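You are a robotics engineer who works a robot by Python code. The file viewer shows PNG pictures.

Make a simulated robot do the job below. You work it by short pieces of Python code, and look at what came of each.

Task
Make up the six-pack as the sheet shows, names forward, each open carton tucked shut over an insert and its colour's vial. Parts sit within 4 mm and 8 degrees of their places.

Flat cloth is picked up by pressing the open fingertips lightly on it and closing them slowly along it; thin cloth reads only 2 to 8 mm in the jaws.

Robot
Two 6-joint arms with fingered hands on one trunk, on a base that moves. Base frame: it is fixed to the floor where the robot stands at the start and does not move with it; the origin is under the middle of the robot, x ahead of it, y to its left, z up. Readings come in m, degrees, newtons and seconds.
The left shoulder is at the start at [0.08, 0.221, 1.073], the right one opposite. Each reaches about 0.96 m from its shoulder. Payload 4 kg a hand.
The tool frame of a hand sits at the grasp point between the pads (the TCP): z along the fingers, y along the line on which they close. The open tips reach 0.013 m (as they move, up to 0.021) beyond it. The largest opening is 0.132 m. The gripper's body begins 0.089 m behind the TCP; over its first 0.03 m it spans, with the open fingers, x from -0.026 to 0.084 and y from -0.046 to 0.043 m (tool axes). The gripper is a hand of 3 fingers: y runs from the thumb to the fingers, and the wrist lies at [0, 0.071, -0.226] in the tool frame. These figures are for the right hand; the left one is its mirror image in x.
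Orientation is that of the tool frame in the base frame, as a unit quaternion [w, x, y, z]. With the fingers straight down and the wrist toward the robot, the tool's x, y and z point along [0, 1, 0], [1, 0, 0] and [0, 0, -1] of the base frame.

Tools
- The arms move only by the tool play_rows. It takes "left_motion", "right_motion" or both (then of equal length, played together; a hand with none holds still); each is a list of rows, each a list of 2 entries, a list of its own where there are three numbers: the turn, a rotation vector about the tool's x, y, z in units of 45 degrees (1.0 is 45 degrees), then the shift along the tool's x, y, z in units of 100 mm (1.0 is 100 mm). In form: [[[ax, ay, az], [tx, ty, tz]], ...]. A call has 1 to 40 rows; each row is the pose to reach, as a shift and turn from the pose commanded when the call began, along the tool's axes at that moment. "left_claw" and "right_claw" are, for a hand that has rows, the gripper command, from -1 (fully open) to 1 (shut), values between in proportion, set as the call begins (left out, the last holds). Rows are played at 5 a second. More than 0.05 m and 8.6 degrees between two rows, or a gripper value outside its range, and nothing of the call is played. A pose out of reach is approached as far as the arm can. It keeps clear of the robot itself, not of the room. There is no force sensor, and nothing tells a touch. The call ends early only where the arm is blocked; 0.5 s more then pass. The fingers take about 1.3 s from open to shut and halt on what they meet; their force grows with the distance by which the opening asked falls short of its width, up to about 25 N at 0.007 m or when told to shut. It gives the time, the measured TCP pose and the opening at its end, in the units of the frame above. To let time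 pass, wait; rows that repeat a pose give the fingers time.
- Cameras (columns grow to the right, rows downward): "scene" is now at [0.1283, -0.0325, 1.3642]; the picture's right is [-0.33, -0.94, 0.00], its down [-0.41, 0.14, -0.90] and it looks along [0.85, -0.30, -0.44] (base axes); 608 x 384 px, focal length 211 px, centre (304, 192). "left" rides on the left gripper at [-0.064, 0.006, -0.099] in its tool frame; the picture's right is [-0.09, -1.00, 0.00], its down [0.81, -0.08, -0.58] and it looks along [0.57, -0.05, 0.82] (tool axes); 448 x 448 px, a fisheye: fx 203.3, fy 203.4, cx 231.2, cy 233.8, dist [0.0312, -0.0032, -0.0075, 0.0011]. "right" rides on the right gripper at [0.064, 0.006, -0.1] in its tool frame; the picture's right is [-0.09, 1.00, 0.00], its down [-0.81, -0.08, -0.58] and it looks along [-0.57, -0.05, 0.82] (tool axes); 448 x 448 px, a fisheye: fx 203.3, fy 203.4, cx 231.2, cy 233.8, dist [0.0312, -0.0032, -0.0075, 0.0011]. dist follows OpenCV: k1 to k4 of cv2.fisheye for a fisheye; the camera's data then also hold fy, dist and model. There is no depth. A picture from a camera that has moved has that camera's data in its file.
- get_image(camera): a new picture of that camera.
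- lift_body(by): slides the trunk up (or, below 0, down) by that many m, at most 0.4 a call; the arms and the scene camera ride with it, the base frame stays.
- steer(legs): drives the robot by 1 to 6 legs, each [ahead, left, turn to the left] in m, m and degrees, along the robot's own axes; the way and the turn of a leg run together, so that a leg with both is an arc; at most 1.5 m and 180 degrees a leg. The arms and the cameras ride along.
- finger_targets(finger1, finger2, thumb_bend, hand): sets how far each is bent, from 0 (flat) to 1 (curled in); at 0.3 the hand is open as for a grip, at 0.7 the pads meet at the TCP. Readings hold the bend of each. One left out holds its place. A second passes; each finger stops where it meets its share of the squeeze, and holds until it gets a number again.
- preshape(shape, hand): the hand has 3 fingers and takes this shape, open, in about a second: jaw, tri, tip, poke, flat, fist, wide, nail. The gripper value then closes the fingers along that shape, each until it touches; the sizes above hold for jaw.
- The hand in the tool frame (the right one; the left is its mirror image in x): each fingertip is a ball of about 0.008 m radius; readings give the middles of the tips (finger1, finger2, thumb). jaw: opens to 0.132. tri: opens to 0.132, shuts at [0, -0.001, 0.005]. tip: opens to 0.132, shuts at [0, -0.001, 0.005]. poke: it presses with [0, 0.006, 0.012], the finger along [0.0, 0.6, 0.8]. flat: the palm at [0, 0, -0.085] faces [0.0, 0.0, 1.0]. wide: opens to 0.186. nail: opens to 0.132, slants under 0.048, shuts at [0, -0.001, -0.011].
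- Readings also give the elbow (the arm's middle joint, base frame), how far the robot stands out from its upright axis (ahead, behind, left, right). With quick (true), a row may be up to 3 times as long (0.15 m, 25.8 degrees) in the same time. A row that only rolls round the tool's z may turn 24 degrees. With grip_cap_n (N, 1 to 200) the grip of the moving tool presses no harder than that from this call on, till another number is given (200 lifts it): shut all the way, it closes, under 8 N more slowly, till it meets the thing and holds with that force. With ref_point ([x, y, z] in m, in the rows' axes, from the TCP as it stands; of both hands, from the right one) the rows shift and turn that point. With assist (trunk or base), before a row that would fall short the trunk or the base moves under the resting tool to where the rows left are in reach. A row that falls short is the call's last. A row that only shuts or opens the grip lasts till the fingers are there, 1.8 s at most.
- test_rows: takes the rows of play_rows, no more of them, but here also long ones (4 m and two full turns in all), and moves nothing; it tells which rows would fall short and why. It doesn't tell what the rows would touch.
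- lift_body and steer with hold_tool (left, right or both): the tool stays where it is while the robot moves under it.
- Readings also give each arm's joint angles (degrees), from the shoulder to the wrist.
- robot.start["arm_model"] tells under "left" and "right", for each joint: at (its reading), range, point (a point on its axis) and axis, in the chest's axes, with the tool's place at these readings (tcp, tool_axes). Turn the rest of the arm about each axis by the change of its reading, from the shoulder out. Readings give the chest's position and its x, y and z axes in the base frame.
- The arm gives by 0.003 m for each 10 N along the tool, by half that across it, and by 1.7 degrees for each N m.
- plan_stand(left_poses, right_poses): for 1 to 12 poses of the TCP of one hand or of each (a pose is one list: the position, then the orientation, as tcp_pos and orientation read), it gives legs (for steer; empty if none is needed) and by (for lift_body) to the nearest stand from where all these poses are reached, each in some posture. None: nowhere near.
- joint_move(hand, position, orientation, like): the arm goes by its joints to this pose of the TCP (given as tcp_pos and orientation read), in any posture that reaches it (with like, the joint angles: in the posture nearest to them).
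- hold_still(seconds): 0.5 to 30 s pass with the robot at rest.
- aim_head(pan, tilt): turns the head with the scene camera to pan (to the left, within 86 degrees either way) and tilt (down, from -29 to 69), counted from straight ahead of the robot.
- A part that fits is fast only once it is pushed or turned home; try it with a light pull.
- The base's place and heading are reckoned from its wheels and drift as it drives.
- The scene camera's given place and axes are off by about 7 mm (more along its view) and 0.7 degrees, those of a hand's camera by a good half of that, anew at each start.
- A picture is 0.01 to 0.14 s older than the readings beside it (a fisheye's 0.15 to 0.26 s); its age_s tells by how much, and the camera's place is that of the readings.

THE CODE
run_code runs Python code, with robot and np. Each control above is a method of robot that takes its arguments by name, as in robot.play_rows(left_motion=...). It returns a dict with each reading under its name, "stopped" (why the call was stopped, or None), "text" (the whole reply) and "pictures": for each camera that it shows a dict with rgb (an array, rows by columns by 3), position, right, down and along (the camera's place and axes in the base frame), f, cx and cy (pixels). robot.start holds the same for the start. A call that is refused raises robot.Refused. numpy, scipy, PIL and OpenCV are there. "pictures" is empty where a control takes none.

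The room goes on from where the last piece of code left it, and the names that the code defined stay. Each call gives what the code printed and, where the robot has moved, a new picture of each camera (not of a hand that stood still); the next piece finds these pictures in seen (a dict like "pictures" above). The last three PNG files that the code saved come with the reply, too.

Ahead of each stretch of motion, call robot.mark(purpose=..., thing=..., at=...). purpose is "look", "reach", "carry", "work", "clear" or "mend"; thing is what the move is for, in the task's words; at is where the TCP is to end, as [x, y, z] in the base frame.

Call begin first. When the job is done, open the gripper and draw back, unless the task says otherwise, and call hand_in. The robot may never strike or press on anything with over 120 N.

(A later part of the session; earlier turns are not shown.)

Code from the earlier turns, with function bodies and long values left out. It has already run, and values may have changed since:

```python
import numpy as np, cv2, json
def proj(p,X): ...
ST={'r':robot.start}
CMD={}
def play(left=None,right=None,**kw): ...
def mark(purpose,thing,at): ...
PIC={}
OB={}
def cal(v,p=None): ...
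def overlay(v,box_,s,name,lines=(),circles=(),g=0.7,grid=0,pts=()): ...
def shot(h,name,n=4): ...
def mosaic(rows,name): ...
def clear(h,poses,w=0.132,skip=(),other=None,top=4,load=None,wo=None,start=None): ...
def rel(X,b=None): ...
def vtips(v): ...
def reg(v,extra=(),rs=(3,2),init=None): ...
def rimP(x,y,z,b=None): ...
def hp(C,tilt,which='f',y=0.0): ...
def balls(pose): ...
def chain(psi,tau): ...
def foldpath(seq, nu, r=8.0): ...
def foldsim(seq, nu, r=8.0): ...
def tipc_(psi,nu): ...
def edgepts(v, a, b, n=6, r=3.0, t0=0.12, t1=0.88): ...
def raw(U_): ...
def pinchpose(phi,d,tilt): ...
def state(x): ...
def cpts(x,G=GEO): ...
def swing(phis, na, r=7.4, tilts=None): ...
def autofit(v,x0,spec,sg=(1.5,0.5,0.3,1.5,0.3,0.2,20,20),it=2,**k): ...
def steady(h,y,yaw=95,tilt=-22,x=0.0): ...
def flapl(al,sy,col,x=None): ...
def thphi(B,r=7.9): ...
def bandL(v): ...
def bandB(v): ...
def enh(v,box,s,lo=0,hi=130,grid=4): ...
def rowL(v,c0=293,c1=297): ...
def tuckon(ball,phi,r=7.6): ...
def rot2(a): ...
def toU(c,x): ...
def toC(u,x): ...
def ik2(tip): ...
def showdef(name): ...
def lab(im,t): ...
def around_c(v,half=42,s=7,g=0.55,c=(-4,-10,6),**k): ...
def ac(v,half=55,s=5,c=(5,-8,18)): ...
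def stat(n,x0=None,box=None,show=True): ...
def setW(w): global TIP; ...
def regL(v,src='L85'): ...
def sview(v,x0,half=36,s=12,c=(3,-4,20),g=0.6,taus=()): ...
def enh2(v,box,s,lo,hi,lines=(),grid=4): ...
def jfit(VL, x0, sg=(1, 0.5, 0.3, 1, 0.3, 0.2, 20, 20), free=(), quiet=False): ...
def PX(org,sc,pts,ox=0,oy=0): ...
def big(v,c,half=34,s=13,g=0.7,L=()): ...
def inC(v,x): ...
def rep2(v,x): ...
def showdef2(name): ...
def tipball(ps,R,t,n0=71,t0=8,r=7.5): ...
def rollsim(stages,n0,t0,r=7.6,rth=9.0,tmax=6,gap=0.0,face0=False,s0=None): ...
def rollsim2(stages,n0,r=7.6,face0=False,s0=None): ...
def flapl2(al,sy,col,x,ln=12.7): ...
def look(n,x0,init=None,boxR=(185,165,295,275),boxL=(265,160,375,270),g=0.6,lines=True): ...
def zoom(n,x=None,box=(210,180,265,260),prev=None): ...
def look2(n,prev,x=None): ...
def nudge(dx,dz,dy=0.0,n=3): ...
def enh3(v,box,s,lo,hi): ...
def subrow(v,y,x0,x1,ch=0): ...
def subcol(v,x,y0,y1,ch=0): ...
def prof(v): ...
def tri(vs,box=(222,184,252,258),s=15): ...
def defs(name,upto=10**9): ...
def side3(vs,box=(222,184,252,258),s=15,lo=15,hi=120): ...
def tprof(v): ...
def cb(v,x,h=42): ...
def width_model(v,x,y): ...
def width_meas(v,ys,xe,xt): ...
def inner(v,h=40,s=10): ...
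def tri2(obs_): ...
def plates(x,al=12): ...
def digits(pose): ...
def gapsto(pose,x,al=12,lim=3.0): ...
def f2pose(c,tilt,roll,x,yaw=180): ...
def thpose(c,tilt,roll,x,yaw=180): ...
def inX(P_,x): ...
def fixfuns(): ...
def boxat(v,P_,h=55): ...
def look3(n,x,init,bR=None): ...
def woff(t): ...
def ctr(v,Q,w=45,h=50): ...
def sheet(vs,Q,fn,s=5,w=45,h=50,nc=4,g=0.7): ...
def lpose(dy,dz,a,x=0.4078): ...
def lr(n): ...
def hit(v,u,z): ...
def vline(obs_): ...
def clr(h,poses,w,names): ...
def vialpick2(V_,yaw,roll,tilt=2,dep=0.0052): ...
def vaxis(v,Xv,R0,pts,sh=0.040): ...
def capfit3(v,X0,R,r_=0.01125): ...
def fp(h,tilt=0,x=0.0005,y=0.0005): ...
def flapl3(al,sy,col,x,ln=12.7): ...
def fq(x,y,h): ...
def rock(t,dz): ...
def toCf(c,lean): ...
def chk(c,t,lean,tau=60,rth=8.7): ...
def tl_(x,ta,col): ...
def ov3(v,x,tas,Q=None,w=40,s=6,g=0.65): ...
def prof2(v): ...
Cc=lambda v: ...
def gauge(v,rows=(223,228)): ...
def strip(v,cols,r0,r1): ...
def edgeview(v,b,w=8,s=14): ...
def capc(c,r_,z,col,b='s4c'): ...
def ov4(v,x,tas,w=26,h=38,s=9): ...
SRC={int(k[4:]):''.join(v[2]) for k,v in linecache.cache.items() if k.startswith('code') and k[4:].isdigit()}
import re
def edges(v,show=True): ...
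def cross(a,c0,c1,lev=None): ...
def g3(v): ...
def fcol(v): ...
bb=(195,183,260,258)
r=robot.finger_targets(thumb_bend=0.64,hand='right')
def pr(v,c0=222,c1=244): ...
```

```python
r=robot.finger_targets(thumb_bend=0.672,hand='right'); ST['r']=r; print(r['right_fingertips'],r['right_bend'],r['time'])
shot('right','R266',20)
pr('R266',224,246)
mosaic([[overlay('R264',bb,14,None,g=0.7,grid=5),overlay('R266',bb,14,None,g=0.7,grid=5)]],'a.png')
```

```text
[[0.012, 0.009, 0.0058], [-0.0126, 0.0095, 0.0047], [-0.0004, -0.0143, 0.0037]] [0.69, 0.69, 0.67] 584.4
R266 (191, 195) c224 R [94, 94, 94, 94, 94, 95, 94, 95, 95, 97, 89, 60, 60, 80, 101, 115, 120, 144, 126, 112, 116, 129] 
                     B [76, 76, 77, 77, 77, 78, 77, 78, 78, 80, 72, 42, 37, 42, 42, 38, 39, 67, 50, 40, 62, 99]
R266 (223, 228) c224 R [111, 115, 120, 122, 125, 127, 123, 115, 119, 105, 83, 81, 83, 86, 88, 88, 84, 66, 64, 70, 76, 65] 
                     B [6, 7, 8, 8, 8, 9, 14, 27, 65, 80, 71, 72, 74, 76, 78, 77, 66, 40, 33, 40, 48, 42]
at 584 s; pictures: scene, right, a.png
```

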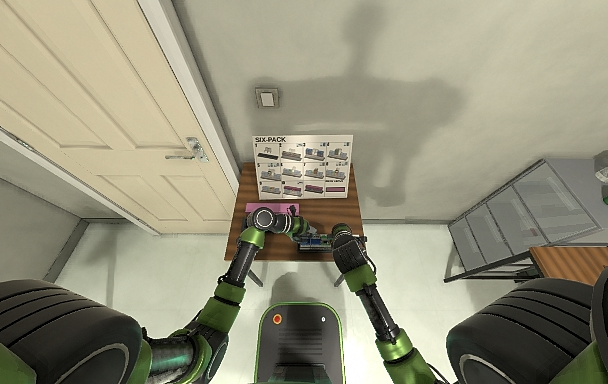

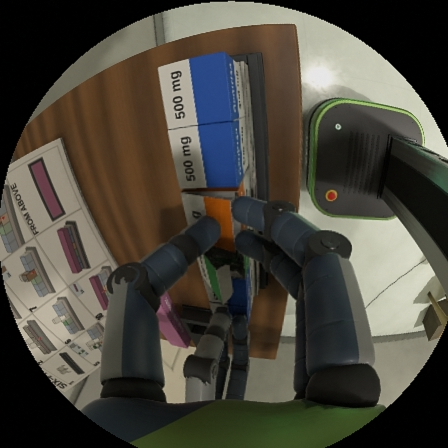

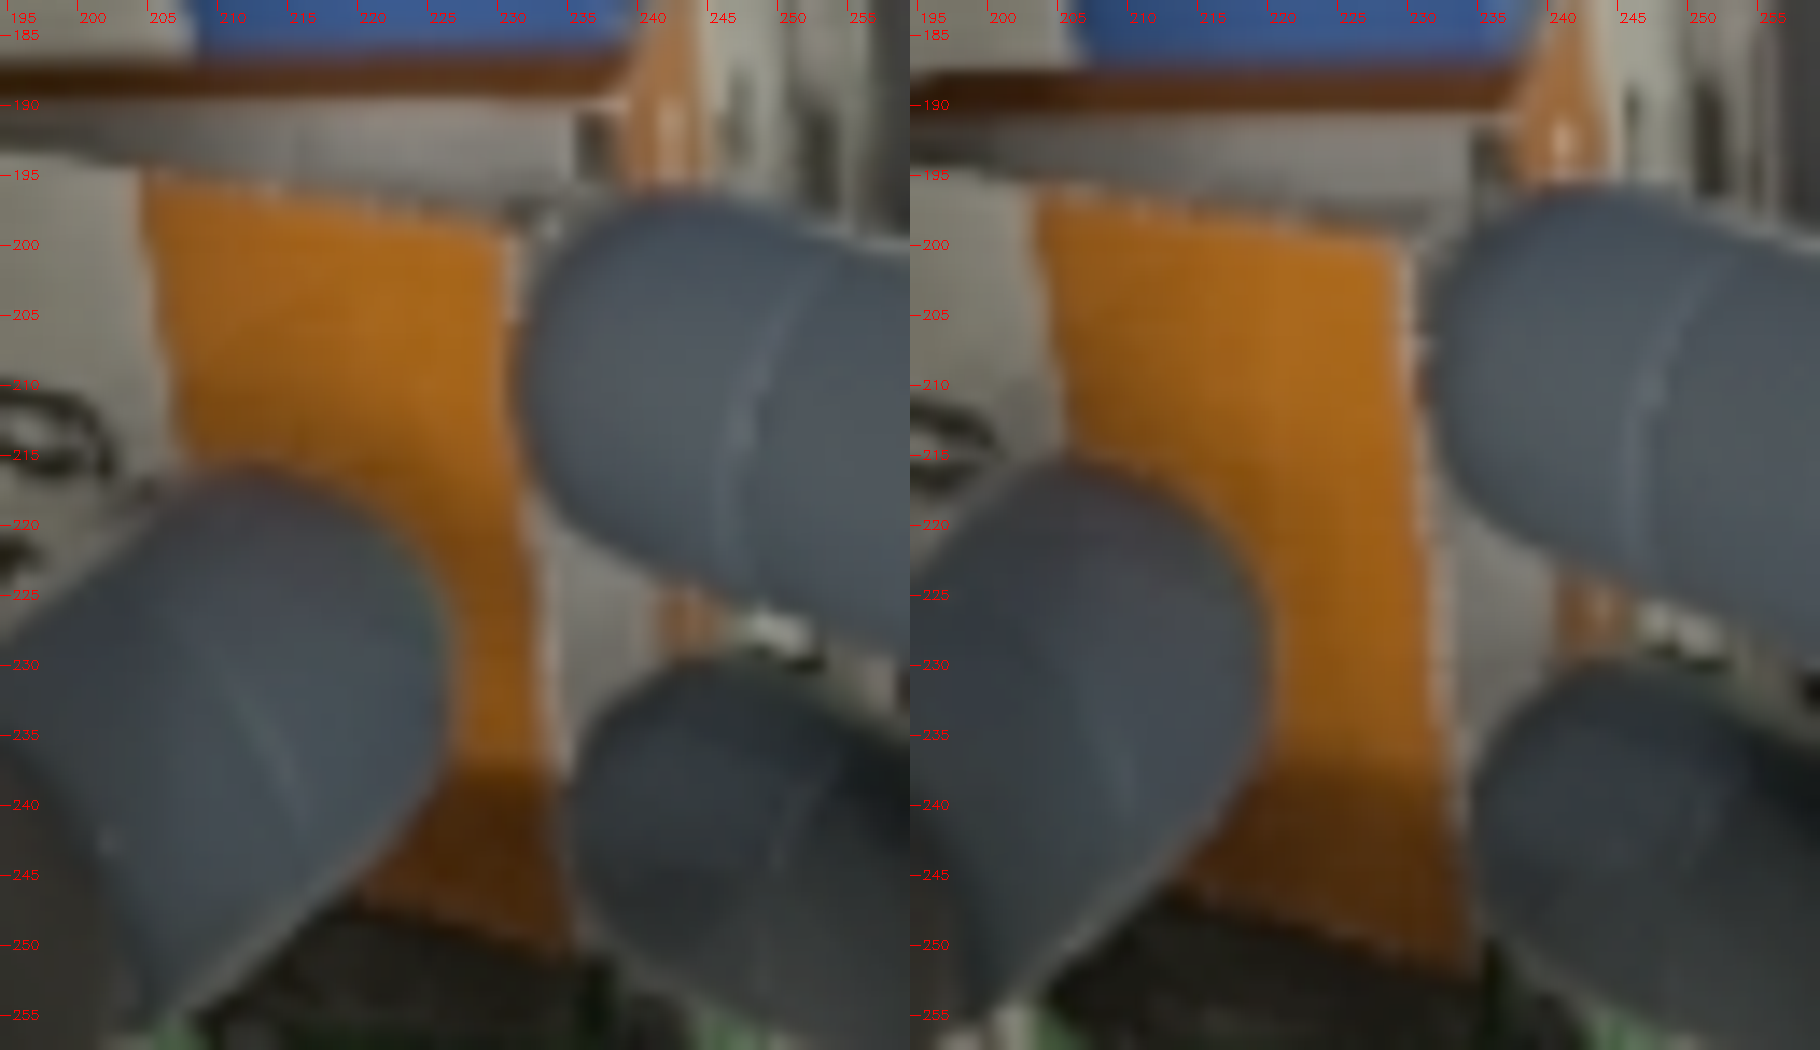

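```python
r=robot.finger_targets(thumb_bend=0.632,hand='right'); ST['r']=r; print(r['right_fingertips'],r['right_bend'],r['time'])
shot('right','R267',20)
pr('R265');pr('R267')
mosaic([[overlay('R265',bb,14,None,g=0.7,grid=5),overlay('R267',bb,14,None,g=0.7,grid=5)]],'a.png')
```

```text
[[0.0112, 0.0105, 0.0043], [-0.0126, 0.0095, 0.0047], [0.0005, -0.0214, 0.0044]] [0.69, 0.69, 0.62] 585.5
R265 (191, 195) c222 R [94, 95, 96, 96, 96, 95, 95, 95, 94, 94, 97, 83, 62, 64, 85, 102, 113, 122, 136, 122, 114, 124] 
                     B [68, 69, 70, 70, 70, 69, 69, 69, 69, 68, 71, 58, 36, 35, 44, 41, 36, 40, 54, 40, 39, 71]
R265 (223, 228) c222 R [131, 133, 129, 122, 133, 111, 101, 101, 99, 97, 94, 90, 88, 91, 81, 61, 55, 67, 64, 68, 77, 79] 
                     B [9, 12, 20, 42, 89, 91, 89, 90, 88, 86, 83, 80, 78, 82, 73, 54, 45, 48, 35, 34, 47, 51]
R267 (191, 195) c222 R [102, 103, 104, 103, 101, 99, 98, 98, 98, 98, 100, 88, 69, 61, 72, 95, 110, 116, 121, 128, 115, 121] 
                     B [82, 84, 84, 83, 81, 80, 78, 78, 78, 79, 80, 69, 50, 38, 38, 40, 36, 33, 36, 48, 45, 70]
R267 (223, 228) c222 R [118, 114, 118, 132, 98, 92, 94, 95, 94, 93, 93, 76, 46, 19, 20, 30, 36, 42, 68, 74, 82, 83] 
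                     B [12, 25, 59, 102, 84, 82, 84, 85, 83, 83, 84, 68, 39, 14, 15, 25, 27, 24, 38, 36, 43, 48]
at 586 s; pictures: scene, right, a.png
```

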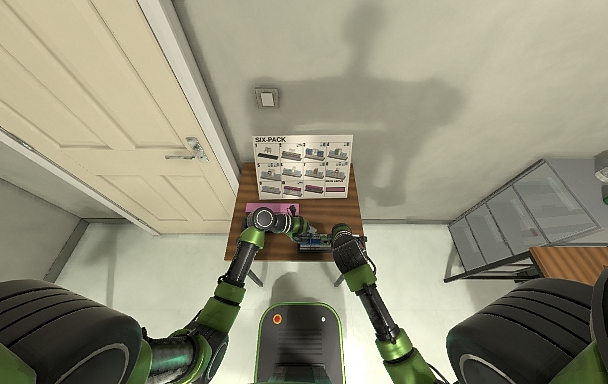

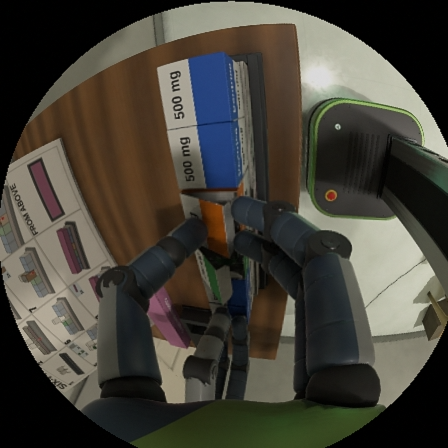

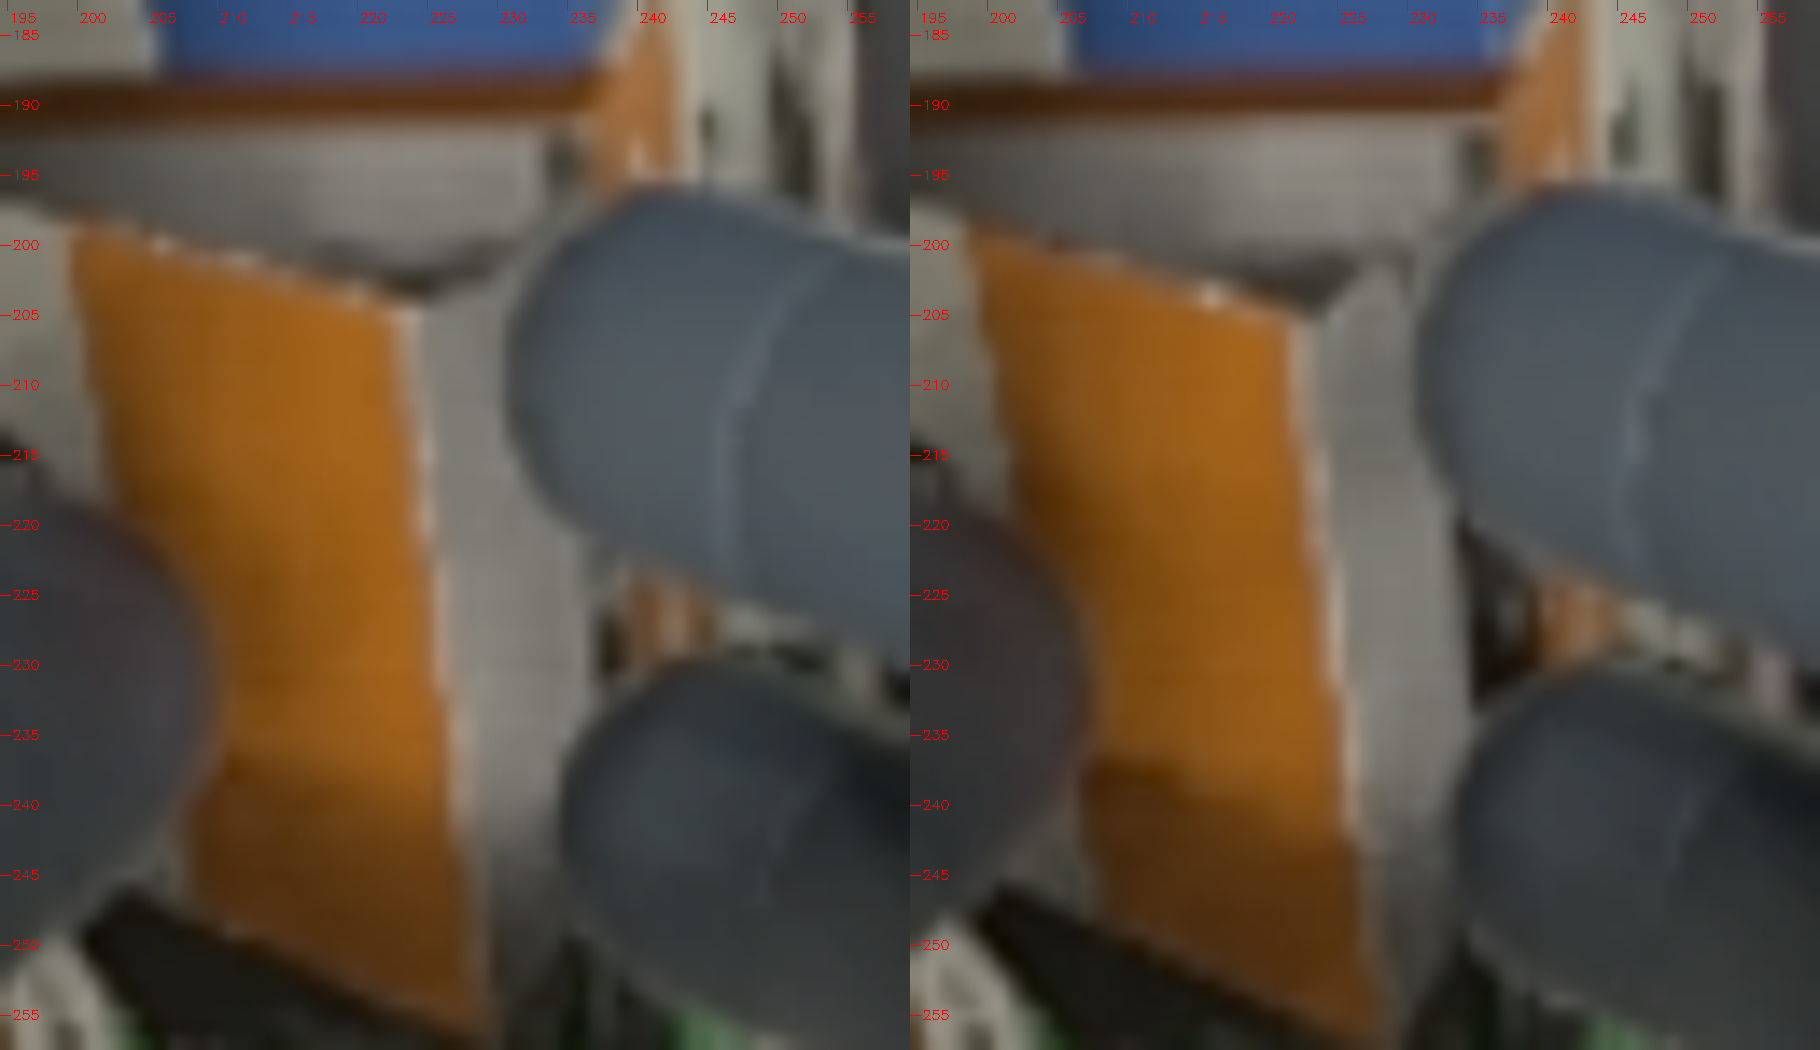

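```python
for k in list(range(228,266))+list(range(455,470)):
    s=SRC[k]
    if re.search(r'play\(|grip\(|finger_targets|hold_still|nudge\(',s):
        print('---',k); print('\n'.join(l[:300] for l in s.split('\n') if re.search(r'play\(|grip\(|finger_targets|hold_still|nudge\(|W_=|Wp=|shots?\(|^p=|^off|flapl',l)))
for v in('R255','R256','R257'): print(v,rel(vtips(v)).tolist())
sheet(['R%d'%n for n in(233,234,235,236,237,238,239,240,241,242,255,256)],rimP(-0.003,0,0.003),'a.png',s=5,w=46,h=46,nc=4)
```

```text
--- 237
    v='R%d'%n; shots(n); reg(v,rs=(3,2,1.5)); r=ST['r']
W_=[((-30.5,0.8),-18),((-30.2,-1.2),-21)]
p=[hp(np.array(c),t,'f',y=-0.0012) for c,t in W_]
r=play(right=p+[p[-1]])
--- 238
p=[hp((-32,3),-18,'f',y=-0.0012),hp((-32.5,7.5),-15,'f',y=-0.0012)]
r=play(right=p)
p=path(CMD['right'],[hp((-45,9.5),-16,'f',y=-0.0012),hp((-41,12),-18,'f',y=-0.0012)],step=0.004,n=4)
r=play(right=p,right_claw=claw(0.04))
--- 241
r=play(right=rows,right_claw=claw(0.016),grip_cap_n=10)
shots(123); reg('R123',init='R68'); print(PIC['R123']['tips'],rel(vtips('R123')),rel(vtool('R123')[0]),rel(g[0]), rel(vtips('R68')), rel(vtool('R68')[0]))
--- 242
r=grip('right',1.0,cap=4)
shots(124); reg('R124',init='R69'); print(PIC['R124']['tips'],rel(vtips('R124')))
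--- 243
r=play(right=rows,right_claw=claw(0.06),grip_cap_n=200)
shots(125); reg('R125',init='R70'); print(PIC['R125']['tips'],rel(vtips('R125')))
--- 247
r=play(right=rows)
shots(126); reg('R126',init='R71'); regL('L126','L125'); print(rel(vtips('R126')))
--- 249
r=play(right=[hp(c0+[0,2],0,'th',y=-0.001),hp(c0+[0,4.5],0,'th',y=-0.001)])
shots(127); reg('R127',init='R126'); regL('L127','L125'); print(rel(vtips('R127')),r['right_fingertips'])
--- 250
r=play(right=rows)
r=robot.finger_targets(finger1=0.32,hand='right'); ST['r']=r; print(r['right_fingertips'],r['right_bend'])
shots(128); reg('R128',rs=(3,2,1.5)); regL('L128','L125'); print(rel(vtips('R128')))
--- 255
r=play(right=rows)
shots(129); reg('R129',init='R128',rs=(3,2,1.5)); regL('L129','L125'); print(rel(vtips('R129')),r['right_fingertips'])
for al,col in((0,(255,255,0)),(-20,(0,255,0)),(-40,(255,0,0))): L+=flapl(al,1,col,x0)
--- 256
r=play(right=rows)
shots(130); reg('R130',init='R128',rs=(3,2,1.5)); regL('L130','L125'); print(rel(vtips('R130')),r['right_fingertips'])
for al,col in((0,(255,255,0)),(20,(0,255,0))): L+=flapl(al,1,col,x0)
--- 261
r=play(right=rows)
shots(131); reg('R131',init='R128',rs=(3,2,1.5)); regL('L131','L125'); print(rel(vtips('R131')),r['right_fingertips'])
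--- 262
r=play(right=rows)
shots(132); reg('R132',init='R131',rs=(3,2,1.5)); regL('L132','L125'); print(rel(vtips('R132')),r['right_fingertips'])
--- 263
r=play(right=rows)
W_=[((-3,19),-13),((-6,15),-14),((-9,12),-14),((-10,11),-13.5)]
p=[hp(c,t,'f',y=YC+0.0005) for c,t in W_]
r=play(right=p,right_claw=claw(0.018),grip_cap_n=200)
shots(133); reg('R133',rs=(3,2,1.5)); regL('L133','L125'); print(rel(vtips('R133')),r['right_fingertips'],'dx',round((bandL('L133')-bandL('L85'))/dpx[1],2))
--- 264
p=[hp(c,t,'f',y=YC+dy) for c,t,dy in (((-10.3,13.5),-12.5,-0.0005),((-11,14.3),-11.5,0.0005),((-11.8,14),-10.5,0.0008))]
r=play(right=p)
shots(134); reg('R134',init='R133',rs=(3,2,1.5)); regL('L134','L125'); print(rel(vtips('R134')),r['right_fingertips'],'dx',round((bandL('L134')-bandL('L85'))/dpx[1],2))
--- 265
r=robot.finger_targets(finger1=0.65,finger2=0.65,thumb_bend=0.67,hand='right'); ST['r']=r; brief(r,['right'])
shots(135); reg('R135',init='R134',rs=(3,2,1.5)); regL('L135','L125'); print(rel(vtips('R135')),r['right_fingertips'],r['right_bend'],'dx',round((bandL('L135')-bandL('L85'))/dpx[1],2))
--- 455
r=play(left=[fq(0,1.5,10.2),fq(0,2,9),fq(0,2,8.4),fq(0,2,8.4)])
shot('left','L230',10); reg('L230',init='L229'); print(PIC['L230']['tips'],rel(vtips('L230'),'s4b'))
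--- 456
r=play(left=[fq(0.3,1.5,11),fq(0.5,1.2,12.2)])
r=robot.finger_targets(finger1=0.69,finger2=0.69,thumb_bend=0.695,hand='left'); ST['r']=r; brief(r,['left']); print(r['left_fingertips'],r['left_bend'])
shot('left','L231',10); reg('L231',init='L230'); print(rel(vtips('L231'),'s4b'))
--- 457
r=play(left=[fq(0.5,0.8,10),fq(0.5,0.6,8.3),fq(0.5,0.6,7.4),fq(0.5,0.6,7.4)])
shot('left','L232',10); reg('L232',init='L231'); print(r['left_fingertips'],rel(vtips('L232'),'s4b'))
--- 460
r=play(left=pl+[pl[-1]],right=pr); shots(233)
Lf=[l for a,c in((20,(255,0,0)),(45,(0,255,0))) for sy in(1,-1) for l in flapl3(a,sy,c,x4)]
--- 461
r=play(right=rows+[rows[-1]],left=[steady(0.0045,-0.0205)]); shots(234); reg('R234',init='R233'); print(rel(vtips('R234')))
--- 462
r=grip('right',1.0,cap=4)
shots(235); reg('R235',init='R234'); print(rel(vtips('R235')))
--- 467
r=robot.finger_targets(thumb_bend=0.62,hand='right'); ST['r']=r; print(r['right_bend'],r['right_fingertips'])
shots(236); reg('R236',init='R235'); print(rel(vtips('R236')))
R255 [[-3.5, -12.7, 8.6], [-4.2, 11.0, 9.8], [24.9, -0.9, 24.4]]
R256 [[-6.5, -11.2, 6.4], [-4.1, 11.7, 7.8], [24.9, -0.2, 22.4]]
R257 [[-8.2, -14.1, 9.0], [-10.3, 10.8, 9.5], [22.9, -2.7, 18.3]]
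at 586 s; pictures: a.png
```

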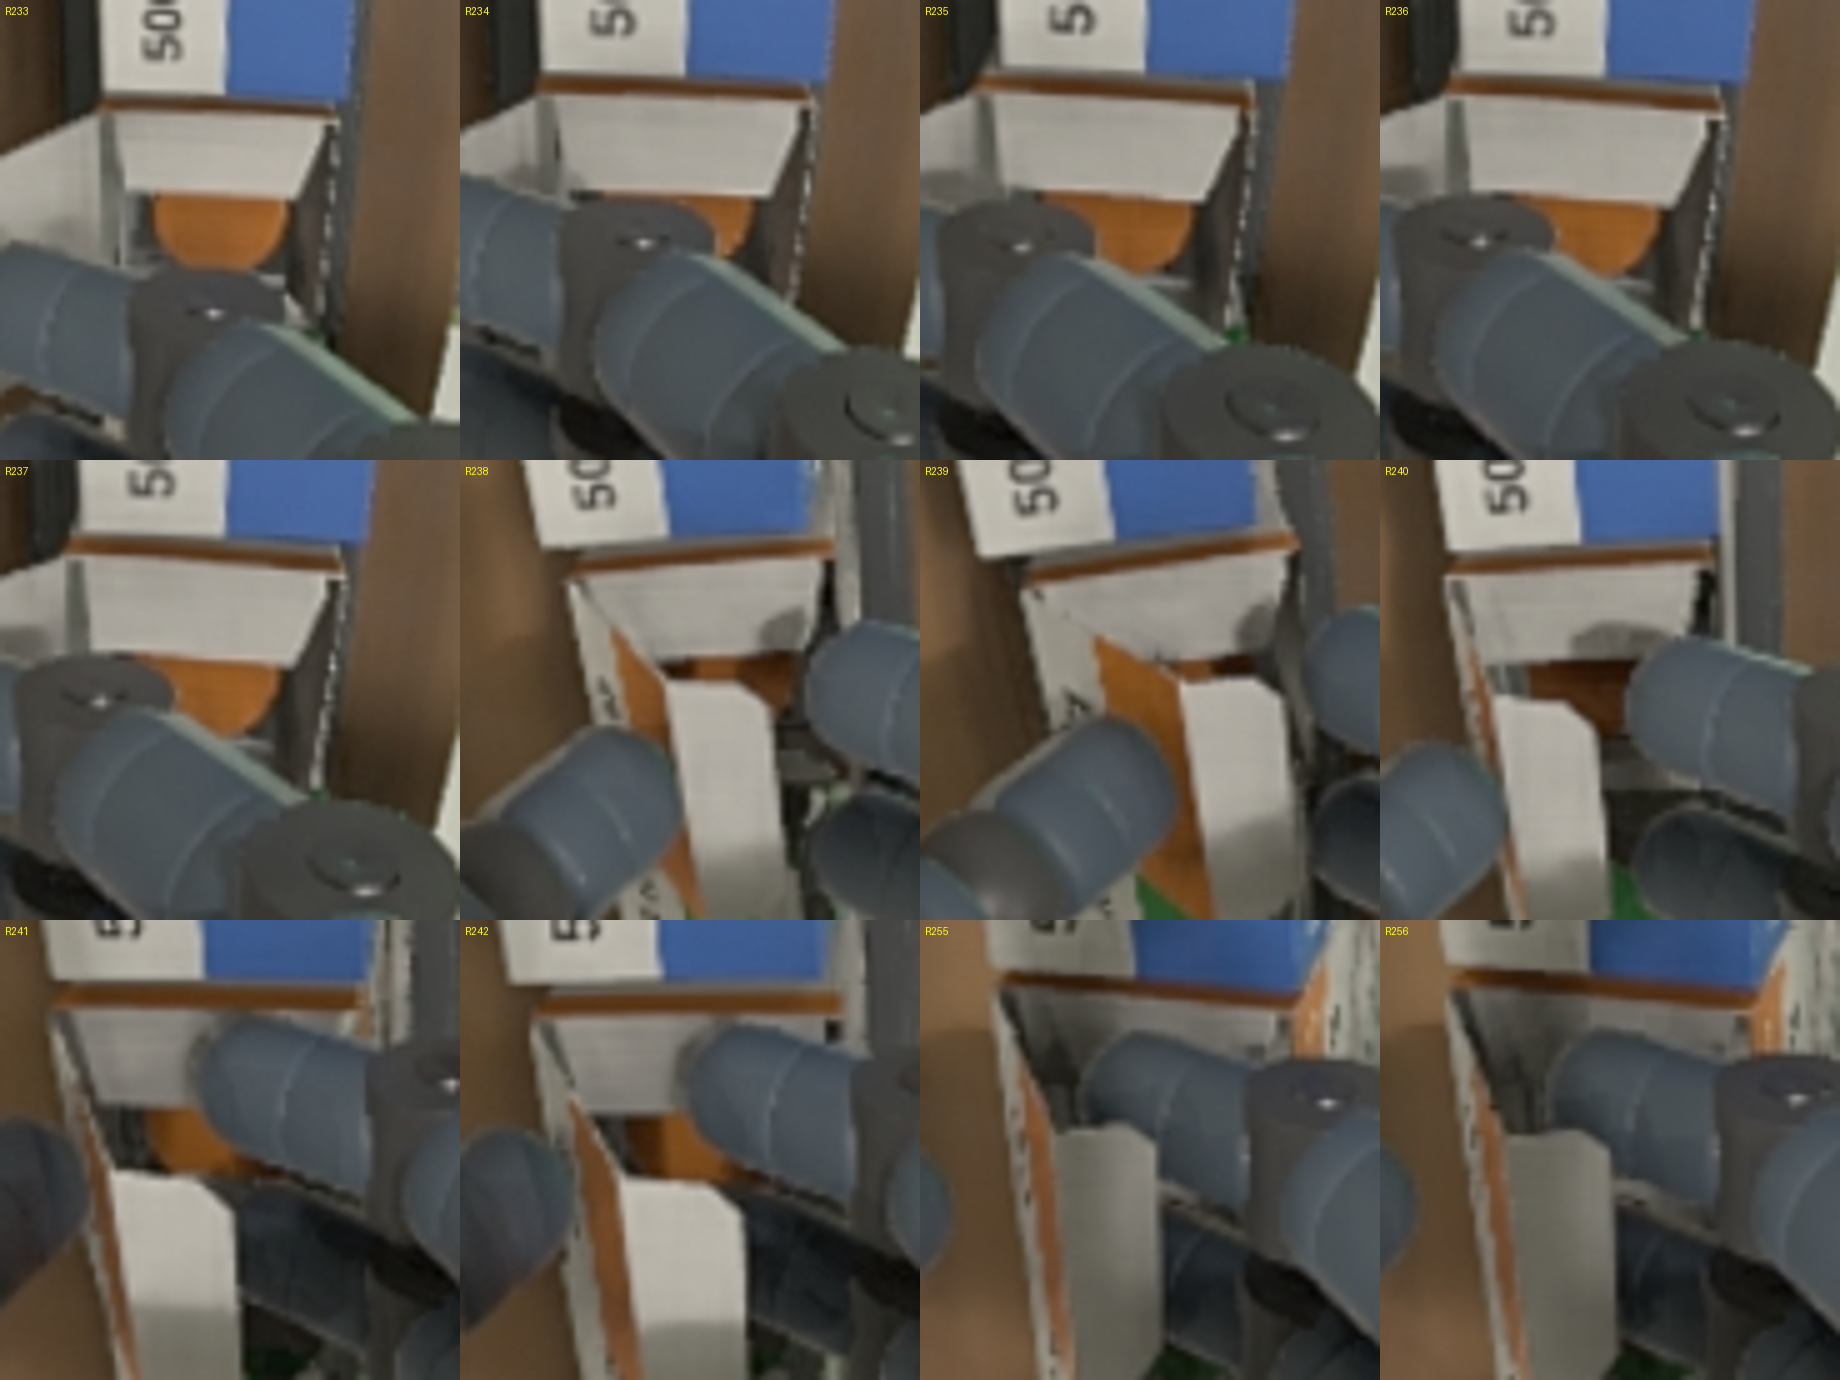

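```python
r=robot.finger_targets(finger1=0.653,finger2=0.653,hand='right'); ST['r']=r; print(r['right_fingertips'],r['right_bend'],r['time'])
shot('right','R268',20); shot('left','L268',8); reg('R268',init='R260')
pr('R267');pr('R268')
mosaic([[overlay('R267',bb,14,None,g=0.7,grid=5),overlay('R268',bb,14,None,g=0.7,grid=5)]],'a.png')
```

```text
[[0.0119, 0.0161, 0.0047], [-0.0115, 0.0163, 0.0052], [0.0005, -0.0214, 0.0044]] [0.65, 0.65, 0.63] 586.5
R268 t0=-1.4(0.2) r0=-0.0(0.1) t1=-0.3(0.2) r1=0.2(0.1) t2=0.7(0.1) r2=-0.2(0.1)
R267 (191, 195) c222 R [102, 103, 104, 103, 101, 99, 98, 98, 98, 98, 100, 88, 69, 61, 72, 95, 110, 116, 121, 128, 115, 121] 
                     B [82, 84, 84, 83, 81, 80, 78, 78, 78, 79, 80, 69, 50, 38, 38, 40, 36, 33, 36, 48, 45, 70]
R267 (223, 228) c222 R [118, 114, 118, 132, 98, 92, 94, 95, 94, 93, 93, 76, 46, 19, 20, 30, 36, 42, 68, 74, 82, 83] 
                     B [12, 25, 59, 102, 84, 82, 84, 85, 83, 83, 84, 68, 39, 14, 15, 25, 27, 24, 38, 36, 43, 48]
R268 (191, 195) c222 R [103, 104, 106, 107, 105, 104, 104, 105, 105, 106, 108, 94, 72, 63, 83, 102, 114, 117, 119, 125, 110, 113] 
                     B [83, 84, 84, 86, 84, 83, 84, 84, 84, 85, 87, 74, 53, 40, 48, 46, 39, 34, 36, 46, 42, 64]
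R268 (223, 228) c222 R [129, 129, 127, 125, 136, 117, 109, 108, 104, 104, 104, 100, 80, 24, 19, 28, 36, 51, 92, 92, 103, 108] 
                     B [9, 13, 27, 56, 99, 99, 96, 96, 92, 92, 92, 90, 73, 19, 15, 23, 25, 27, 47, 33, 40, 44]
at 587 s; pictures: scene, right, a.png
```

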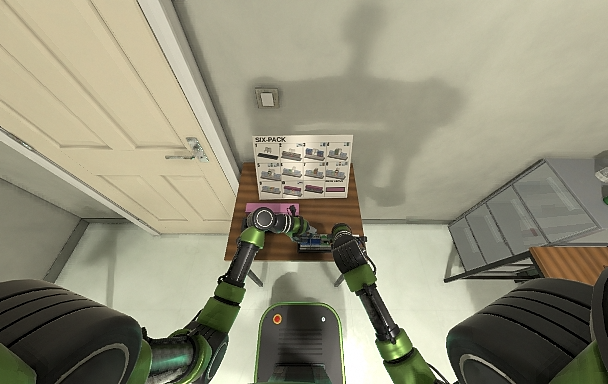

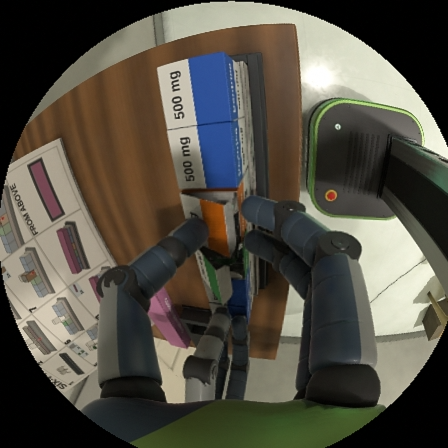

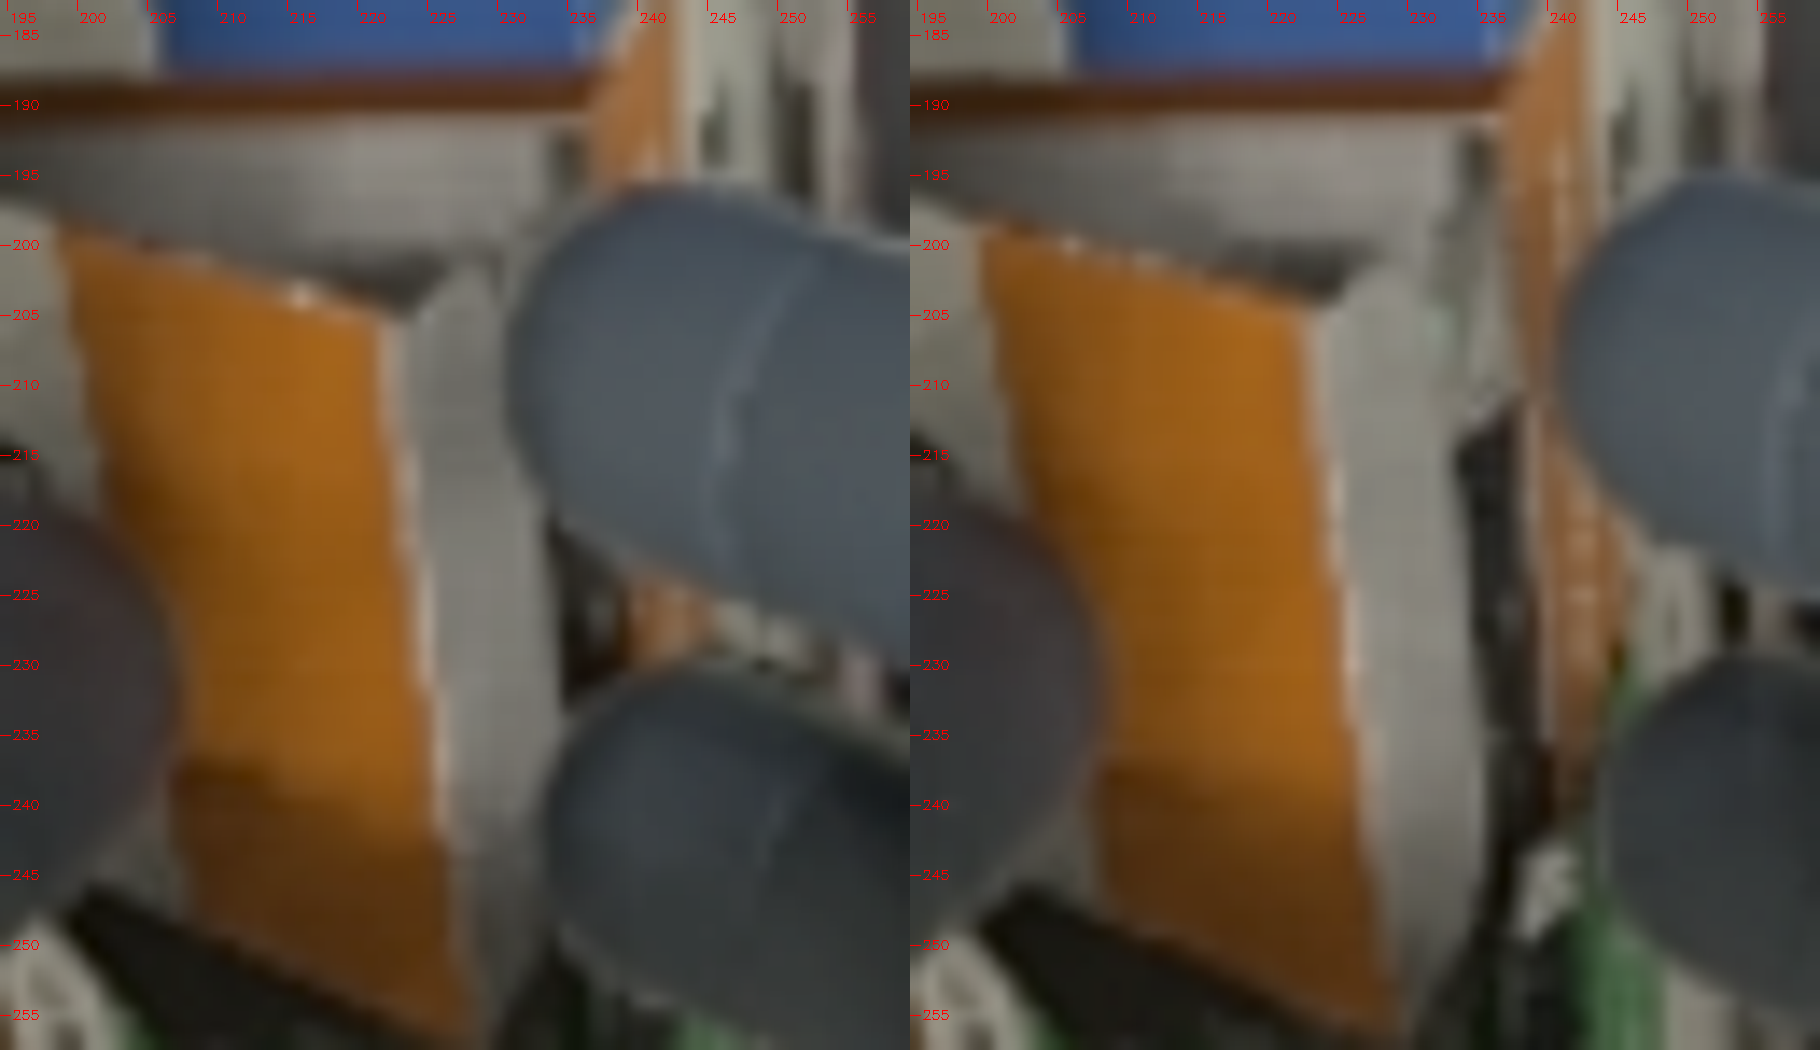

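```python
TIP={'f':np.array([0.0162,0.0052]),'th':np.array([-0.0208,0.0044])}
print(rel(vtips('R268')),balls(CMD['right']))
off=rel(vtips('R268'))[2][[0,2]]-balls(CMD['right'])[1]; print(off)
off=np.array([0.7,-0.4])
Wp=[((2.5,16.6),-12),((-1,15.0),-11.3),((-4.5,13.7),-10.5),((-7.5,12.8),-9.7),((-9.5,12.4),-9)]
for c,t in Wp: print(c,round(thphi(np.array(c)-[0,0.6],9.8),1))
p=[hp(np.array(c)-off,t,'th',y=0.0012) for c,t in Wp]
clear('right',p,w=0.021,skip=[k for k in OB if k.startswith(('s4','of','glid'))],top=4)
mark('work','lid of the orange carton',p[-1][0])
r=play(right=p+[p[-1]])
shot('right','R269',20); shot('left','L269',8); reg('R269',init='R251'); print(rel(vtips('R269')))
sheet(['R269','R251','R253'],rimP(-0.008,-0.004,0.003),'a.png',s=9,w=35,h=35,nc=3)
```

```text
[[-30.  -13.4   8.4]
 [-30.   10.    8. ]
 [  6.6  -2.2  16.8]] [array([-30.8,   9.7]), array([ 5.2, 18.4])]
[ 1.4 -1.6]
(2.5, 16.6) 18.5
(-1, 15.0) 11.8
(-4.5, 13.7) 7.2
(-7.5, 12.8) 4.5
(-9.5, 12.4) 3.4
right rows 5 step 0.004 0.8 margin 22 dq 1 | s3c 13mm r0 f; s5 15mm r0 f; s2 41mm r0 f; tray2 45mm r1 f
t 587.8 stopped None chest [0.2771, -0.0035, 1.4711]
  right [ 0.3776 -0.1396  0.9072] err mm [-0.1 -3.4 -1.5] deg 0.5 w 0.0234 q [-23.6, -27.0, 0.0, 123.4, -22.6, -52.0, -149.1]
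R269 t0=-3.1(0.2) r0=0.1(0.1) t1=0.2(0.2) r1=0.1(0.1) t2=0.8(0.1) r2=-0.3(0.1)
[[-44.1 -13.7   6.1]
 [-44.1   9.7   5.7]
 [ -7.1  -2.5  12.4]]
at 588 s; pictures: scene, right, a.png
```

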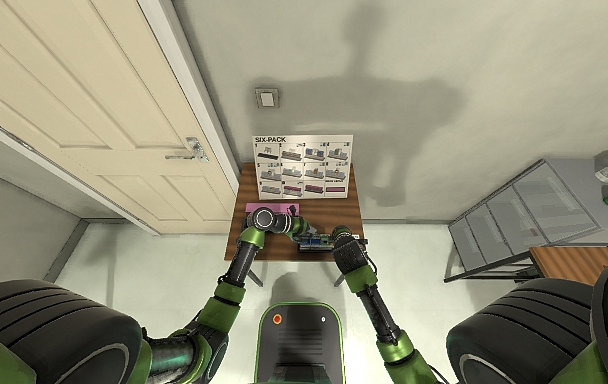

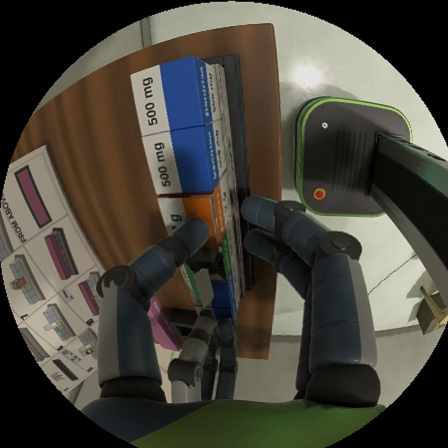

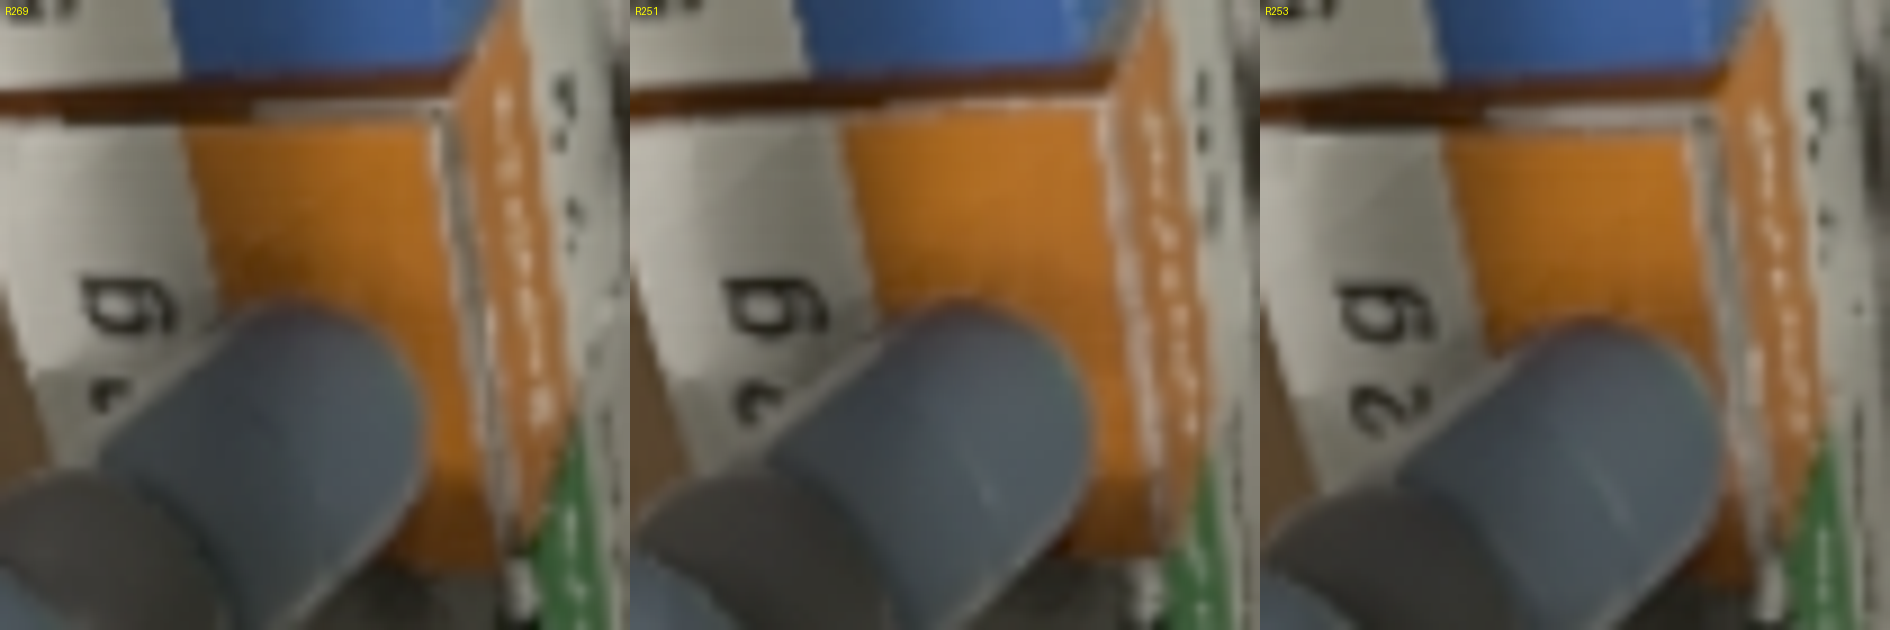

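```python
P,T=CMD['right']
mark('work','lid of the orange carton',P+[0,0,0.0025])
r=play(right=[(P+[0,0,0.0025],T)]*2)
shot('right','R270',20); reg('R270',init='R269'); print(rel(vtips('R270')))
sheet(['R269','R270'],rimP(-0.008,-0.004,0.003),'a.png',s=10,w=35,h=35,nc=2)
```

```text
t 588.4 stopped None chest [0.277, -0.0036, 1.4711]
  right [ 0.3764 -0.1393  0.9107] err mm [-1.4 -3.1 -0.5] deg 0.4 w 0.0234 q [-23.6, -27.1, 0.0, 123.8, -22.5, -52.4, -149.4]
R270 t0=-3.5(0.2) r0=0.2(0.1) t1=-1.1(0.2) r1=0.3(0.1) t2=0.9(0.2) r2=-0.5(0.1)
[[-43.9 -14.1   8.1]
 [-44.    9.3   7.7]
 [ -6.9  -2.7  14.4]]
at 588 s; pictures: scene, a.png
```

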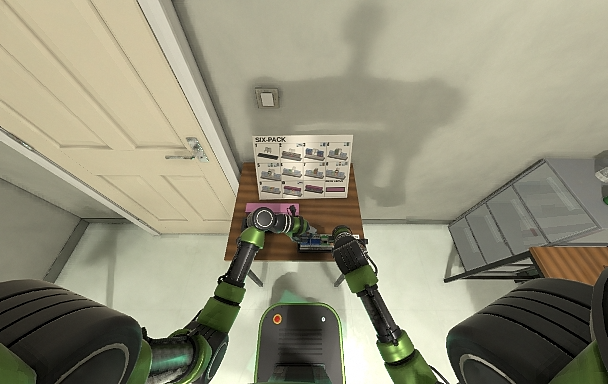

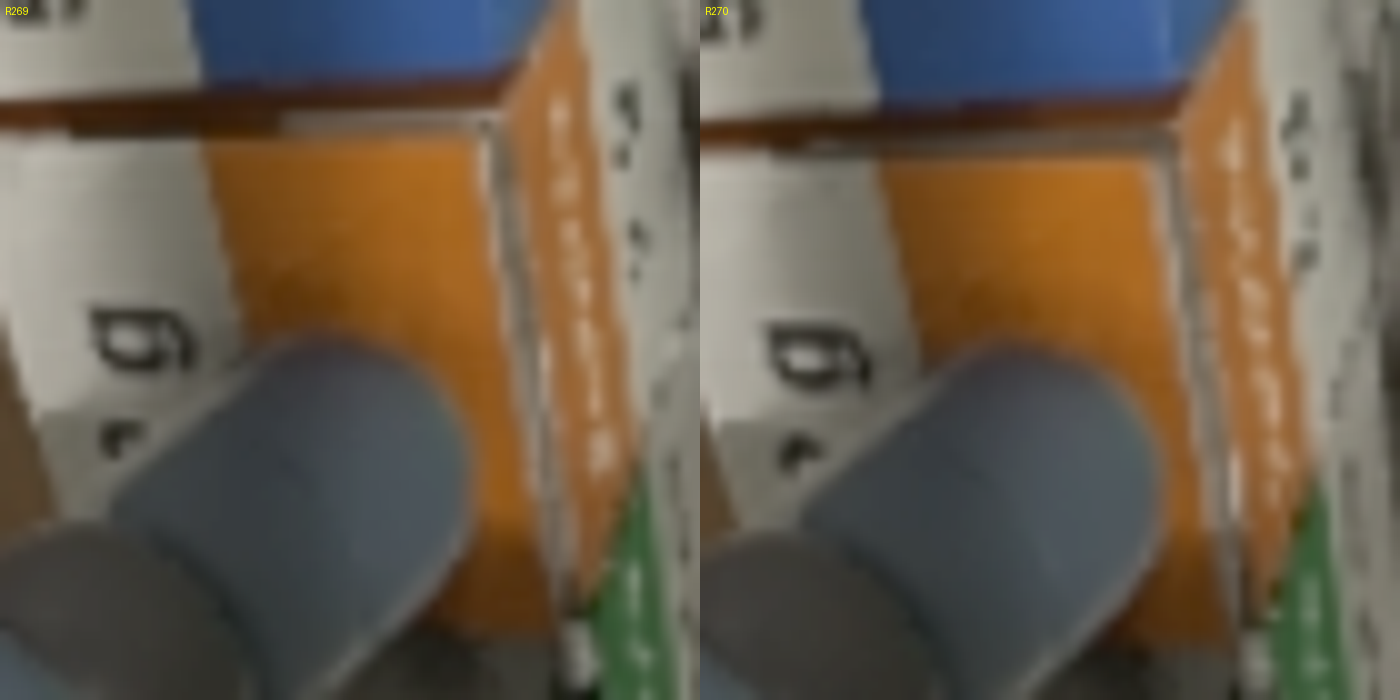

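```python
def lidgap(v,c0,c1,r0=184,r1=204):
    A=PIC[v]['rgb'].astype(float)[:,c0:c1].mean(1)
    print(v,'rows %d..'%r0,'R',np.round(A[r0:r1,0]).astype(int).tolist(),'\n            B',np.round(A[r0:r1,2]).astype(int).tolist())
for v in('R269','R270','R251','R253'):
    u=proj(cal(v),rimP(-0.014,-0.019,0))[0]; print(np.round(u,1)); lidgap(v,int(u[0])-2,int(u[0])+3,int(u[1])-7,int(u[1])+9)
bb2=(150,180,235,255)
mosaic([[overlay('R269',bb2,11,None,g=0.7,grid=5),overlay('R270',bb2,11,None,g=0.7,grid=5)]],'a.png')
```

```text
[203.8 195.7]
R269 rows 188.. R [29, 31, 36, 38, 43, 45, 48, 81, 80, 101, 130, 143, 143, 142, 140, 138] 
            B [106, 103, 91, 60, 29, 12, 16, 54, 45, 37, 31, 21, 14, 13, 13, 12]
[205.  194.6]
R270 rows 187.. R [33, 32, 31, 35, 37, 43, 50, 56, 63, 66, 67, 93, 135, 146, 145, 144] 
            B [116, 113, 110, 105, 84, 51, 23, 12, 22, 35, 33, 31, 37, 27, 22, 18]
[205.  194.7]
R251 rows 187.. R [33, 35, 42, 42, 48, 50, 72, 131, 132, 145, 152, 152, 153, 153, 153, 153] 
            B [116, 111, 95, 53, 23, 10, 28, 71, 41, 26, 20, 18, 17, 17, 17, 17]
[205.8 192.6]
R253 rows 185.. R [33, 35, 38, 42, 47, 52, 53, 79, 111, 111, 105, 129, 144, 149, 150, 148] 
            B [115, 112, 99, 71, 35, 15, 12, 46, 88, 85, 54, 39, 23, 16, 15, 14]
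at 588 s; pictures: a.png
```

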